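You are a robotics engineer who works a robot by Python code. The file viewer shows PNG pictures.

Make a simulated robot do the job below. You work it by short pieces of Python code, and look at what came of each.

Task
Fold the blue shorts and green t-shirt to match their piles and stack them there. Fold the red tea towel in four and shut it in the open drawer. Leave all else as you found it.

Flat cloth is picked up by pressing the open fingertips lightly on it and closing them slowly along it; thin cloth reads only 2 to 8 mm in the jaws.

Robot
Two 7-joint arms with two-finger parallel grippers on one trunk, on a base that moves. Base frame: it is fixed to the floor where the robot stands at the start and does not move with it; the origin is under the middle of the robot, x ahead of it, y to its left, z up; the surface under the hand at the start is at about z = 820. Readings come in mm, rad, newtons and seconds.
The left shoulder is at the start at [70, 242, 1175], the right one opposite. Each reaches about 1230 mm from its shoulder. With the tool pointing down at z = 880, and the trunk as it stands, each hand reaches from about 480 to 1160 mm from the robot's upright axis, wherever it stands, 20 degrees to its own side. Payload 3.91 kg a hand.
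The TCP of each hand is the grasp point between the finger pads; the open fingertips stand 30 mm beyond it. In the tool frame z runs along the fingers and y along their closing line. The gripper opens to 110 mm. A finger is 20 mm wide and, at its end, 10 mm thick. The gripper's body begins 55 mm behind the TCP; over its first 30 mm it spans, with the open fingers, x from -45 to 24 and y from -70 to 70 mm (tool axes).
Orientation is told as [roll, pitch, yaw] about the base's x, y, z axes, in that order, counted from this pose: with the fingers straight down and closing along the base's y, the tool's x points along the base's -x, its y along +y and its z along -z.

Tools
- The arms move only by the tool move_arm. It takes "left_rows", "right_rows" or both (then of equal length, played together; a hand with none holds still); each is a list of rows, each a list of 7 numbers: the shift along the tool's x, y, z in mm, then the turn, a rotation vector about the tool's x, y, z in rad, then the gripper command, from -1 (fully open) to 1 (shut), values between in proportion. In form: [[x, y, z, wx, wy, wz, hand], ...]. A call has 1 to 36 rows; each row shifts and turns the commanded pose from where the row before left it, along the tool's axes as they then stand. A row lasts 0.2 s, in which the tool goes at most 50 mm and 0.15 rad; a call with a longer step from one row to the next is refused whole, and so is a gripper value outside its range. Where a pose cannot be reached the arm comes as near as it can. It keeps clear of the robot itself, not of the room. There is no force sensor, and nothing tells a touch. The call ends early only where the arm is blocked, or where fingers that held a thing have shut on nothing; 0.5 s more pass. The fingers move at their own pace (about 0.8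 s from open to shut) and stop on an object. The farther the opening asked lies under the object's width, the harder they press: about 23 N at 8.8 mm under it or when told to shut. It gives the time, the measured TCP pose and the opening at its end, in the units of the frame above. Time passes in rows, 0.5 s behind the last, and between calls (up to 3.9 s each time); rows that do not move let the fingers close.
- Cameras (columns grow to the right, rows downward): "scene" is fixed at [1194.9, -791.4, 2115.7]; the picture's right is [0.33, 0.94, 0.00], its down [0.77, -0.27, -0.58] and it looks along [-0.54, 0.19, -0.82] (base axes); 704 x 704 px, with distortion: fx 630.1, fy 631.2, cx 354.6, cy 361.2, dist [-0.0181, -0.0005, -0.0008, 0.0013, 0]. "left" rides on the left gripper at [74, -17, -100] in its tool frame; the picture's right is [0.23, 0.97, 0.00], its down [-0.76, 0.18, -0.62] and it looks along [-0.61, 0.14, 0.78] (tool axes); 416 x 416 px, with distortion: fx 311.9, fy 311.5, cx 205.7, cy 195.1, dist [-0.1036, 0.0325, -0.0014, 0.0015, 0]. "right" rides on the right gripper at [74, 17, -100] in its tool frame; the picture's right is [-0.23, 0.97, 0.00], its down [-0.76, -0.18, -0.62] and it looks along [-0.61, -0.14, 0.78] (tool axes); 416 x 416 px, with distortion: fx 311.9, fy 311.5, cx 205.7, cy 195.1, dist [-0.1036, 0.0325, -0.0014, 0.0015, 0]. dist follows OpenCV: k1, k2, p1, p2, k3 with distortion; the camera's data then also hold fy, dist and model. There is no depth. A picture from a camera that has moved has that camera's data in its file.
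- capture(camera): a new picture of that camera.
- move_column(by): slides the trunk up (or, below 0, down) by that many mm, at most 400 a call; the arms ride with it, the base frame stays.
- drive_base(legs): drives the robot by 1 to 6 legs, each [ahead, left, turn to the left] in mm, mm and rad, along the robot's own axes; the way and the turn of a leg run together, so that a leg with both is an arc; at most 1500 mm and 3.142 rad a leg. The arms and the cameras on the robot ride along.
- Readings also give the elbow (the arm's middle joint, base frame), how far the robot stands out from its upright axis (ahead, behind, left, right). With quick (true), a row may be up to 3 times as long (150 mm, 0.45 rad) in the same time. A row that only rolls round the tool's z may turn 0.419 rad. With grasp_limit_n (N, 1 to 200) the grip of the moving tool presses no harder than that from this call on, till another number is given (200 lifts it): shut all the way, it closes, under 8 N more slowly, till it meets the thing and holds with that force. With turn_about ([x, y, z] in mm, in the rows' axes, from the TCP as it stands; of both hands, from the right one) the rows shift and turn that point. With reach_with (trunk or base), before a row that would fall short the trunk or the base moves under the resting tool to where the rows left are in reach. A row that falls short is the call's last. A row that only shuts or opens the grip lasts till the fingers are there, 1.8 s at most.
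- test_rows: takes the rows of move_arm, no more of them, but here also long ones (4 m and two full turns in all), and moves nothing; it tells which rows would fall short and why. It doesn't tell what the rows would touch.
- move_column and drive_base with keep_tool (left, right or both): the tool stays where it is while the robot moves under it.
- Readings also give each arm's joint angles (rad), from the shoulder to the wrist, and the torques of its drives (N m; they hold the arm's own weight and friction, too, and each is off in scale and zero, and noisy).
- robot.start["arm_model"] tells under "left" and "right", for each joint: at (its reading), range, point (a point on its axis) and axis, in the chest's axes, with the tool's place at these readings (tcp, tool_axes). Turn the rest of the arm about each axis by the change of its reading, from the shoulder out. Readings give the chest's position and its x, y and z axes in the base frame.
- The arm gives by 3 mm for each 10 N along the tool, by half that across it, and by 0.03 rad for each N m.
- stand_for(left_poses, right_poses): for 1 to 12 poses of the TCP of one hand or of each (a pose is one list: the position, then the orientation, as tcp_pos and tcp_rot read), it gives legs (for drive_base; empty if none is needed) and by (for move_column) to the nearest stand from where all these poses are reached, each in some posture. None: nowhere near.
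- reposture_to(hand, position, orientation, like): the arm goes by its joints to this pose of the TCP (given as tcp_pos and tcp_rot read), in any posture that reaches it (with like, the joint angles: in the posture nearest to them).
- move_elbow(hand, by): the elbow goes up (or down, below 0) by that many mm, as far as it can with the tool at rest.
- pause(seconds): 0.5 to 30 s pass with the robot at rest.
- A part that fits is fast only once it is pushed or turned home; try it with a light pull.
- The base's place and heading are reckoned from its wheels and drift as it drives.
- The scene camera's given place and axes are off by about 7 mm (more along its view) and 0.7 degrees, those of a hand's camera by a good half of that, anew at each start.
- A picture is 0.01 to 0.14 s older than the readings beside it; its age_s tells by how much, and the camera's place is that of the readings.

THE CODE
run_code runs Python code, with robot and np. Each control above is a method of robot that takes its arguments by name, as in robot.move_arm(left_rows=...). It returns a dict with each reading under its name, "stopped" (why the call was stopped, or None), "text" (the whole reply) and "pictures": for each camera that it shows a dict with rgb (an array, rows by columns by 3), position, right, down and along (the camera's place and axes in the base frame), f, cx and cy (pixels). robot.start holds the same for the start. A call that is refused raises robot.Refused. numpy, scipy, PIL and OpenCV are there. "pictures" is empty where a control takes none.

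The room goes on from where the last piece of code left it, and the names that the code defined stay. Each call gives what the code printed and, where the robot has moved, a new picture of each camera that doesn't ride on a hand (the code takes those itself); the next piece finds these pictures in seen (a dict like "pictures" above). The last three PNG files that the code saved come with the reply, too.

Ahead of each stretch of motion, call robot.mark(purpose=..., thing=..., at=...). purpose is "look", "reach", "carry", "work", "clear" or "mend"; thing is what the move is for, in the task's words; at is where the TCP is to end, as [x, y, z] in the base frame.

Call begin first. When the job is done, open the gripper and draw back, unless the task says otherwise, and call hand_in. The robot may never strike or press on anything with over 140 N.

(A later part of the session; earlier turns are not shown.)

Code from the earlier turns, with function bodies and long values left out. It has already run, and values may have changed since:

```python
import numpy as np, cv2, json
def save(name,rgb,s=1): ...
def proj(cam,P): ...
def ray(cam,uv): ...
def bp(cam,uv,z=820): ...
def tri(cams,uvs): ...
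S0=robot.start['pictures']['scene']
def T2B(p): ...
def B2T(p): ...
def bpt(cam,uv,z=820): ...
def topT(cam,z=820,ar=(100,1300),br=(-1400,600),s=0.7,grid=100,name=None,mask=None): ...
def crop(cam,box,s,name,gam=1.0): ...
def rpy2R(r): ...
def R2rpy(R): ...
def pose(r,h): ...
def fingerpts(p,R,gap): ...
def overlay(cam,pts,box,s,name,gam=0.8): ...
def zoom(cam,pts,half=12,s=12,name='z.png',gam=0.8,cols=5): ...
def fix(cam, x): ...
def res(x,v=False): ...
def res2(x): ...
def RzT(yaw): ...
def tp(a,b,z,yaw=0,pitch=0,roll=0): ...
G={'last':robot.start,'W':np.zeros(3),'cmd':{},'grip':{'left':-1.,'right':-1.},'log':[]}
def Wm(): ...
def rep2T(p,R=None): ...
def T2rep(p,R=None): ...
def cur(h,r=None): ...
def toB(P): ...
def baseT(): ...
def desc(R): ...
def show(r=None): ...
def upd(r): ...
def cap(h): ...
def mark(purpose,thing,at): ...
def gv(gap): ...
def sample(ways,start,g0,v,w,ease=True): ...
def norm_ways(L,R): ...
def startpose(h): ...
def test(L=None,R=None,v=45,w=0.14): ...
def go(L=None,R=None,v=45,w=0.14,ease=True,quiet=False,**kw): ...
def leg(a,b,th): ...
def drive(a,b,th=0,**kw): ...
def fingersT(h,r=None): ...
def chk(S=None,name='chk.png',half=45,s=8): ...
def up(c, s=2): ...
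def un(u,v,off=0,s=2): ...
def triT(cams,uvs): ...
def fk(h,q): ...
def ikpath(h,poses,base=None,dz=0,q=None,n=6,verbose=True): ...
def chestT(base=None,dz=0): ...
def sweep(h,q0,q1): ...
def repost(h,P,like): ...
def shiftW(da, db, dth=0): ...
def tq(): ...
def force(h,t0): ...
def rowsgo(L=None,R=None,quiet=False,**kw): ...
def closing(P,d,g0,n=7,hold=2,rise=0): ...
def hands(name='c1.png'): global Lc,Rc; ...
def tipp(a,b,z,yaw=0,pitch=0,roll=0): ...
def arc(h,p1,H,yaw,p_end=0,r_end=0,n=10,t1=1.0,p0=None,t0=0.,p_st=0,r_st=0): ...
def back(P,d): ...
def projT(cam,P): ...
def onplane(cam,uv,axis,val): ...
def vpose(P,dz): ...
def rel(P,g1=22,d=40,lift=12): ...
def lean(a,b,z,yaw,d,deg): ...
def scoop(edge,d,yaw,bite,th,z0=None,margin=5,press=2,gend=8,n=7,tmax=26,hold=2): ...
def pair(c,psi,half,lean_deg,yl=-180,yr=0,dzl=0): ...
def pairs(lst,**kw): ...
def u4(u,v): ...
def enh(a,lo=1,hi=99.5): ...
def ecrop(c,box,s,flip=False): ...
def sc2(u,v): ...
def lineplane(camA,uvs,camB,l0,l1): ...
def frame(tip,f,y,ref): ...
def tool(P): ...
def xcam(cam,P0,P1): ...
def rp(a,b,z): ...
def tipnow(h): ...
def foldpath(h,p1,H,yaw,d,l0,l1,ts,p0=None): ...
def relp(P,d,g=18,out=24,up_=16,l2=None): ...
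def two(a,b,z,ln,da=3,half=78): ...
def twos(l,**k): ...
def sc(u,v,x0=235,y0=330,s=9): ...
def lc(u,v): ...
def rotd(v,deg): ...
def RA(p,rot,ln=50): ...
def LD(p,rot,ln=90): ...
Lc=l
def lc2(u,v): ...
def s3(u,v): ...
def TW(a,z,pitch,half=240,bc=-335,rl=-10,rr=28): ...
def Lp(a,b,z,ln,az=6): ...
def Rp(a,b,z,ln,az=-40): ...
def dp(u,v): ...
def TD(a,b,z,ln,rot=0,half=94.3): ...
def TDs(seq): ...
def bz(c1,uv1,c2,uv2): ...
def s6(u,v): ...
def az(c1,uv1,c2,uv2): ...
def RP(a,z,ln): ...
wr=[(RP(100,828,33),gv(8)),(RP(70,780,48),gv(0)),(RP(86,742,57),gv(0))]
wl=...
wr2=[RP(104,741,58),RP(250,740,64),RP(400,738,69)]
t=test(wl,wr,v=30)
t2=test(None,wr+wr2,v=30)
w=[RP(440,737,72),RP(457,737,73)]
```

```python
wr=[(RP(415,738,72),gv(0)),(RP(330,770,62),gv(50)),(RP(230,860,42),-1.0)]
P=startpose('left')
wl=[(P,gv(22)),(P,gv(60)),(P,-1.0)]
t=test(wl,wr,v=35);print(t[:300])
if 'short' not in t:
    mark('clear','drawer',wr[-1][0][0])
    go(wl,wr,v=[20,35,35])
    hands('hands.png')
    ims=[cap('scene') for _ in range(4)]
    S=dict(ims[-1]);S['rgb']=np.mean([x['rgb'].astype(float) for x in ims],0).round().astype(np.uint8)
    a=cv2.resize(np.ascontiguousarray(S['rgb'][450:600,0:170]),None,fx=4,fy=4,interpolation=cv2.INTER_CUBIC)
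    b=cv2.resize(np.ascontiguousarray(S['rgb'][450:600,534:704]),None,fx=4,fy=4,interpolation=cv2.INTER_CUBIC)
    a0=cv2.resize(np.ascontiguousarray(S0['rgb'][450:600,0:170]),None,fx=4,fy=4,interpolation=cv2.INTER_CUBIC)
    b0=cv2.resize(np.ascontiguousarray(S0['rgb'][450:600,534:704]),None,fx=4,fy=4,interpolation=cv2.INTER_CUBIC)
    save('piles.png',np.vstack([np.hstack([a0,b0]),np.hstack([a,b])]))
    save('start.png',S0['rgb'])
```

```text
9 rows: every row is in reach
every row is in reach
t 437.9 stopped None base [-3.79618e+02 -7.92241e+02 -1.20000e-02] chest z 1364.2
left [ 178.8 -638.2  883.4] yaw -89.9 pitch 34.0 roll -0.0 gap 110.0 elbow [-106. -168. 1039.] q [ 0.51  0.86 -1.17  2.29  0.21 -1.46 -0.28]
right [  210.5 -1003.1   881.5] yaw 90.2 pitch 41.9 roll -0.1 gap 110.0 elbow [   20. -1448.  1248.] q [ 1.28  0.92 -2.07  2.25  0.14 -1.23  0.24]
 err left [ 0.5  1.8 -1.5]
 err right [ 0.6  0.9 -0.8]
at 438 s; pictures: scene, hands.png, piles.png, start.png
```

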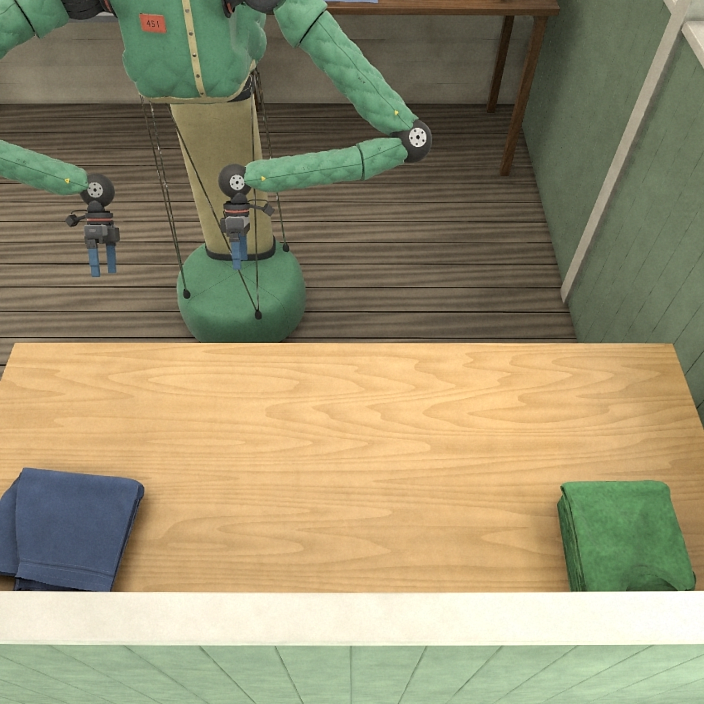

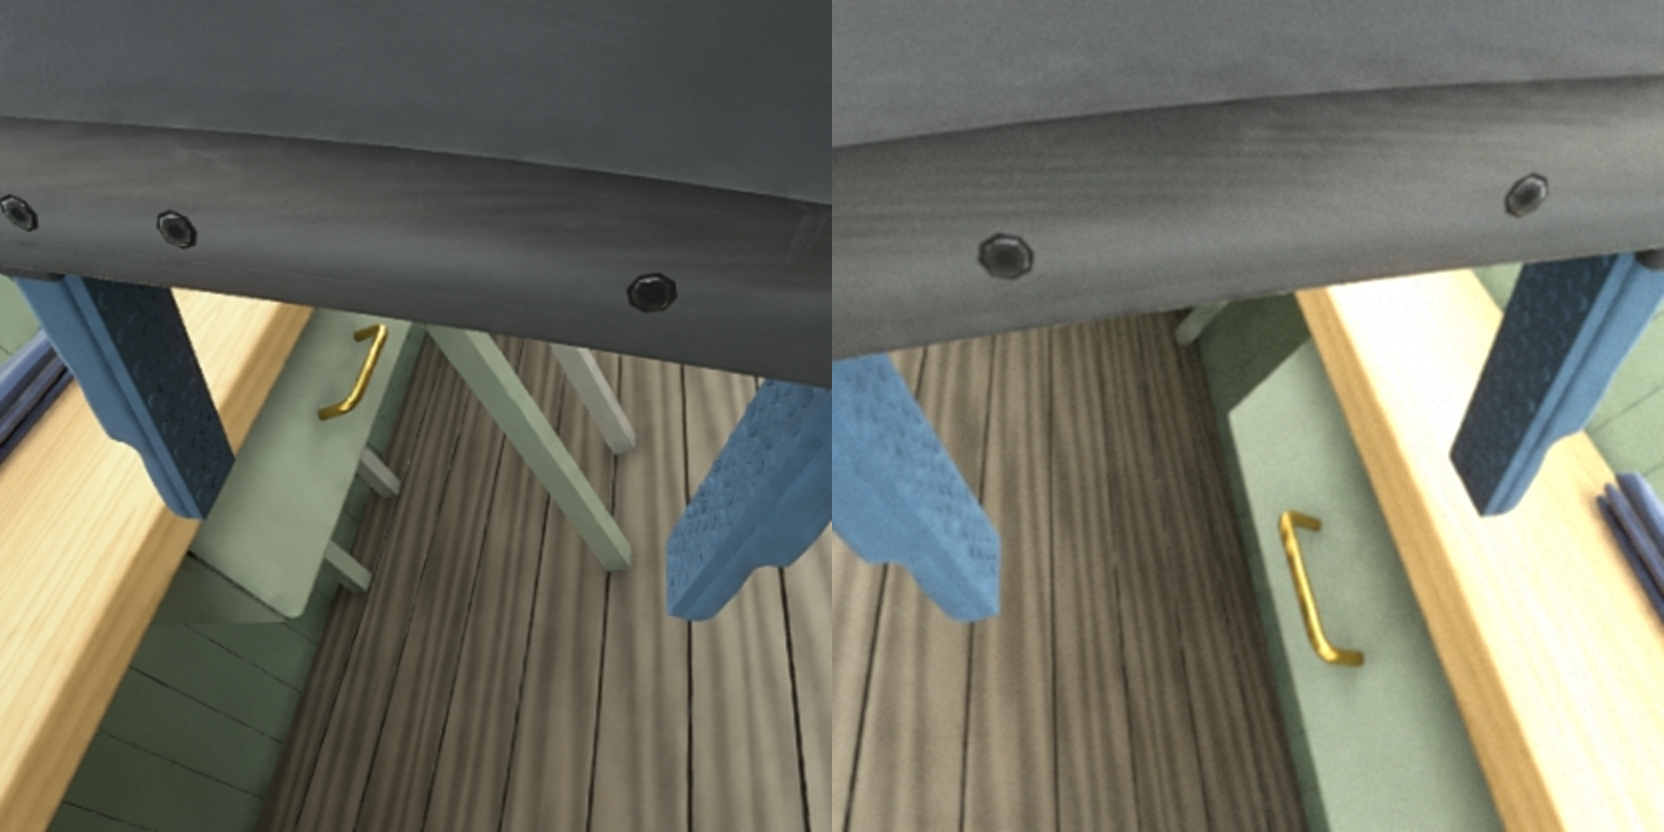

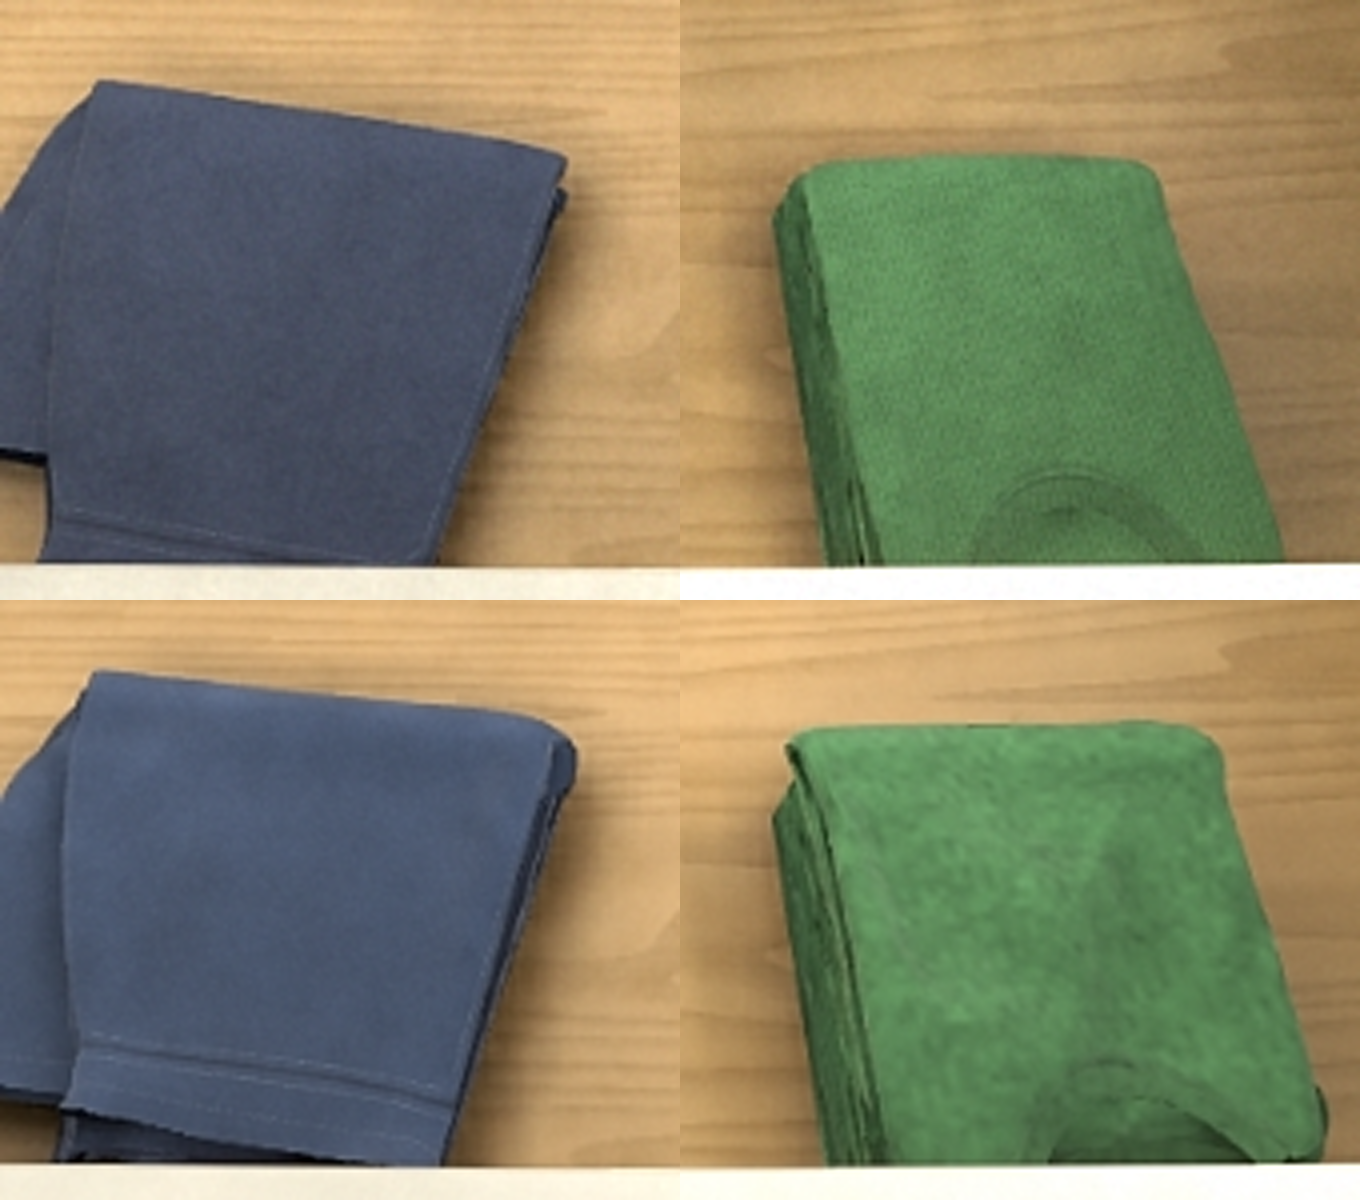

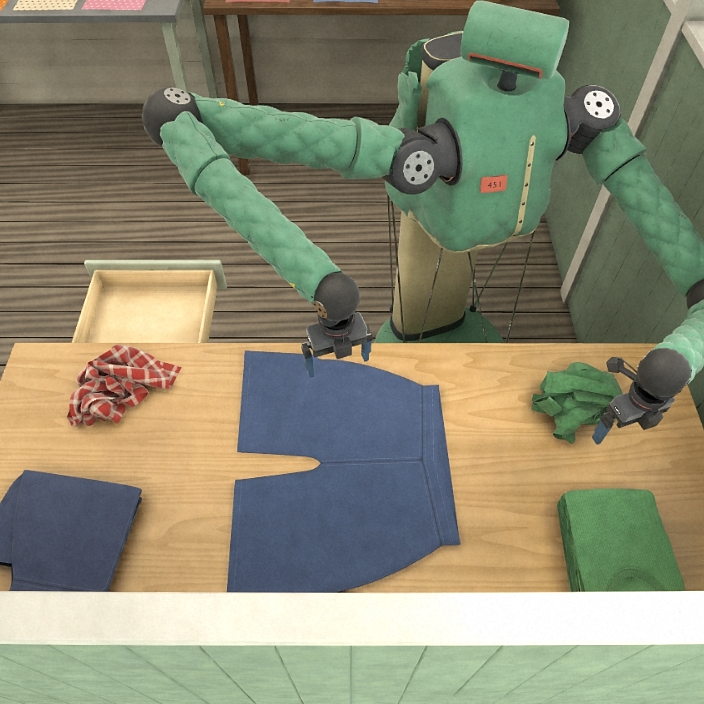

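Request:
hand_in()

```text
Handed in.
```

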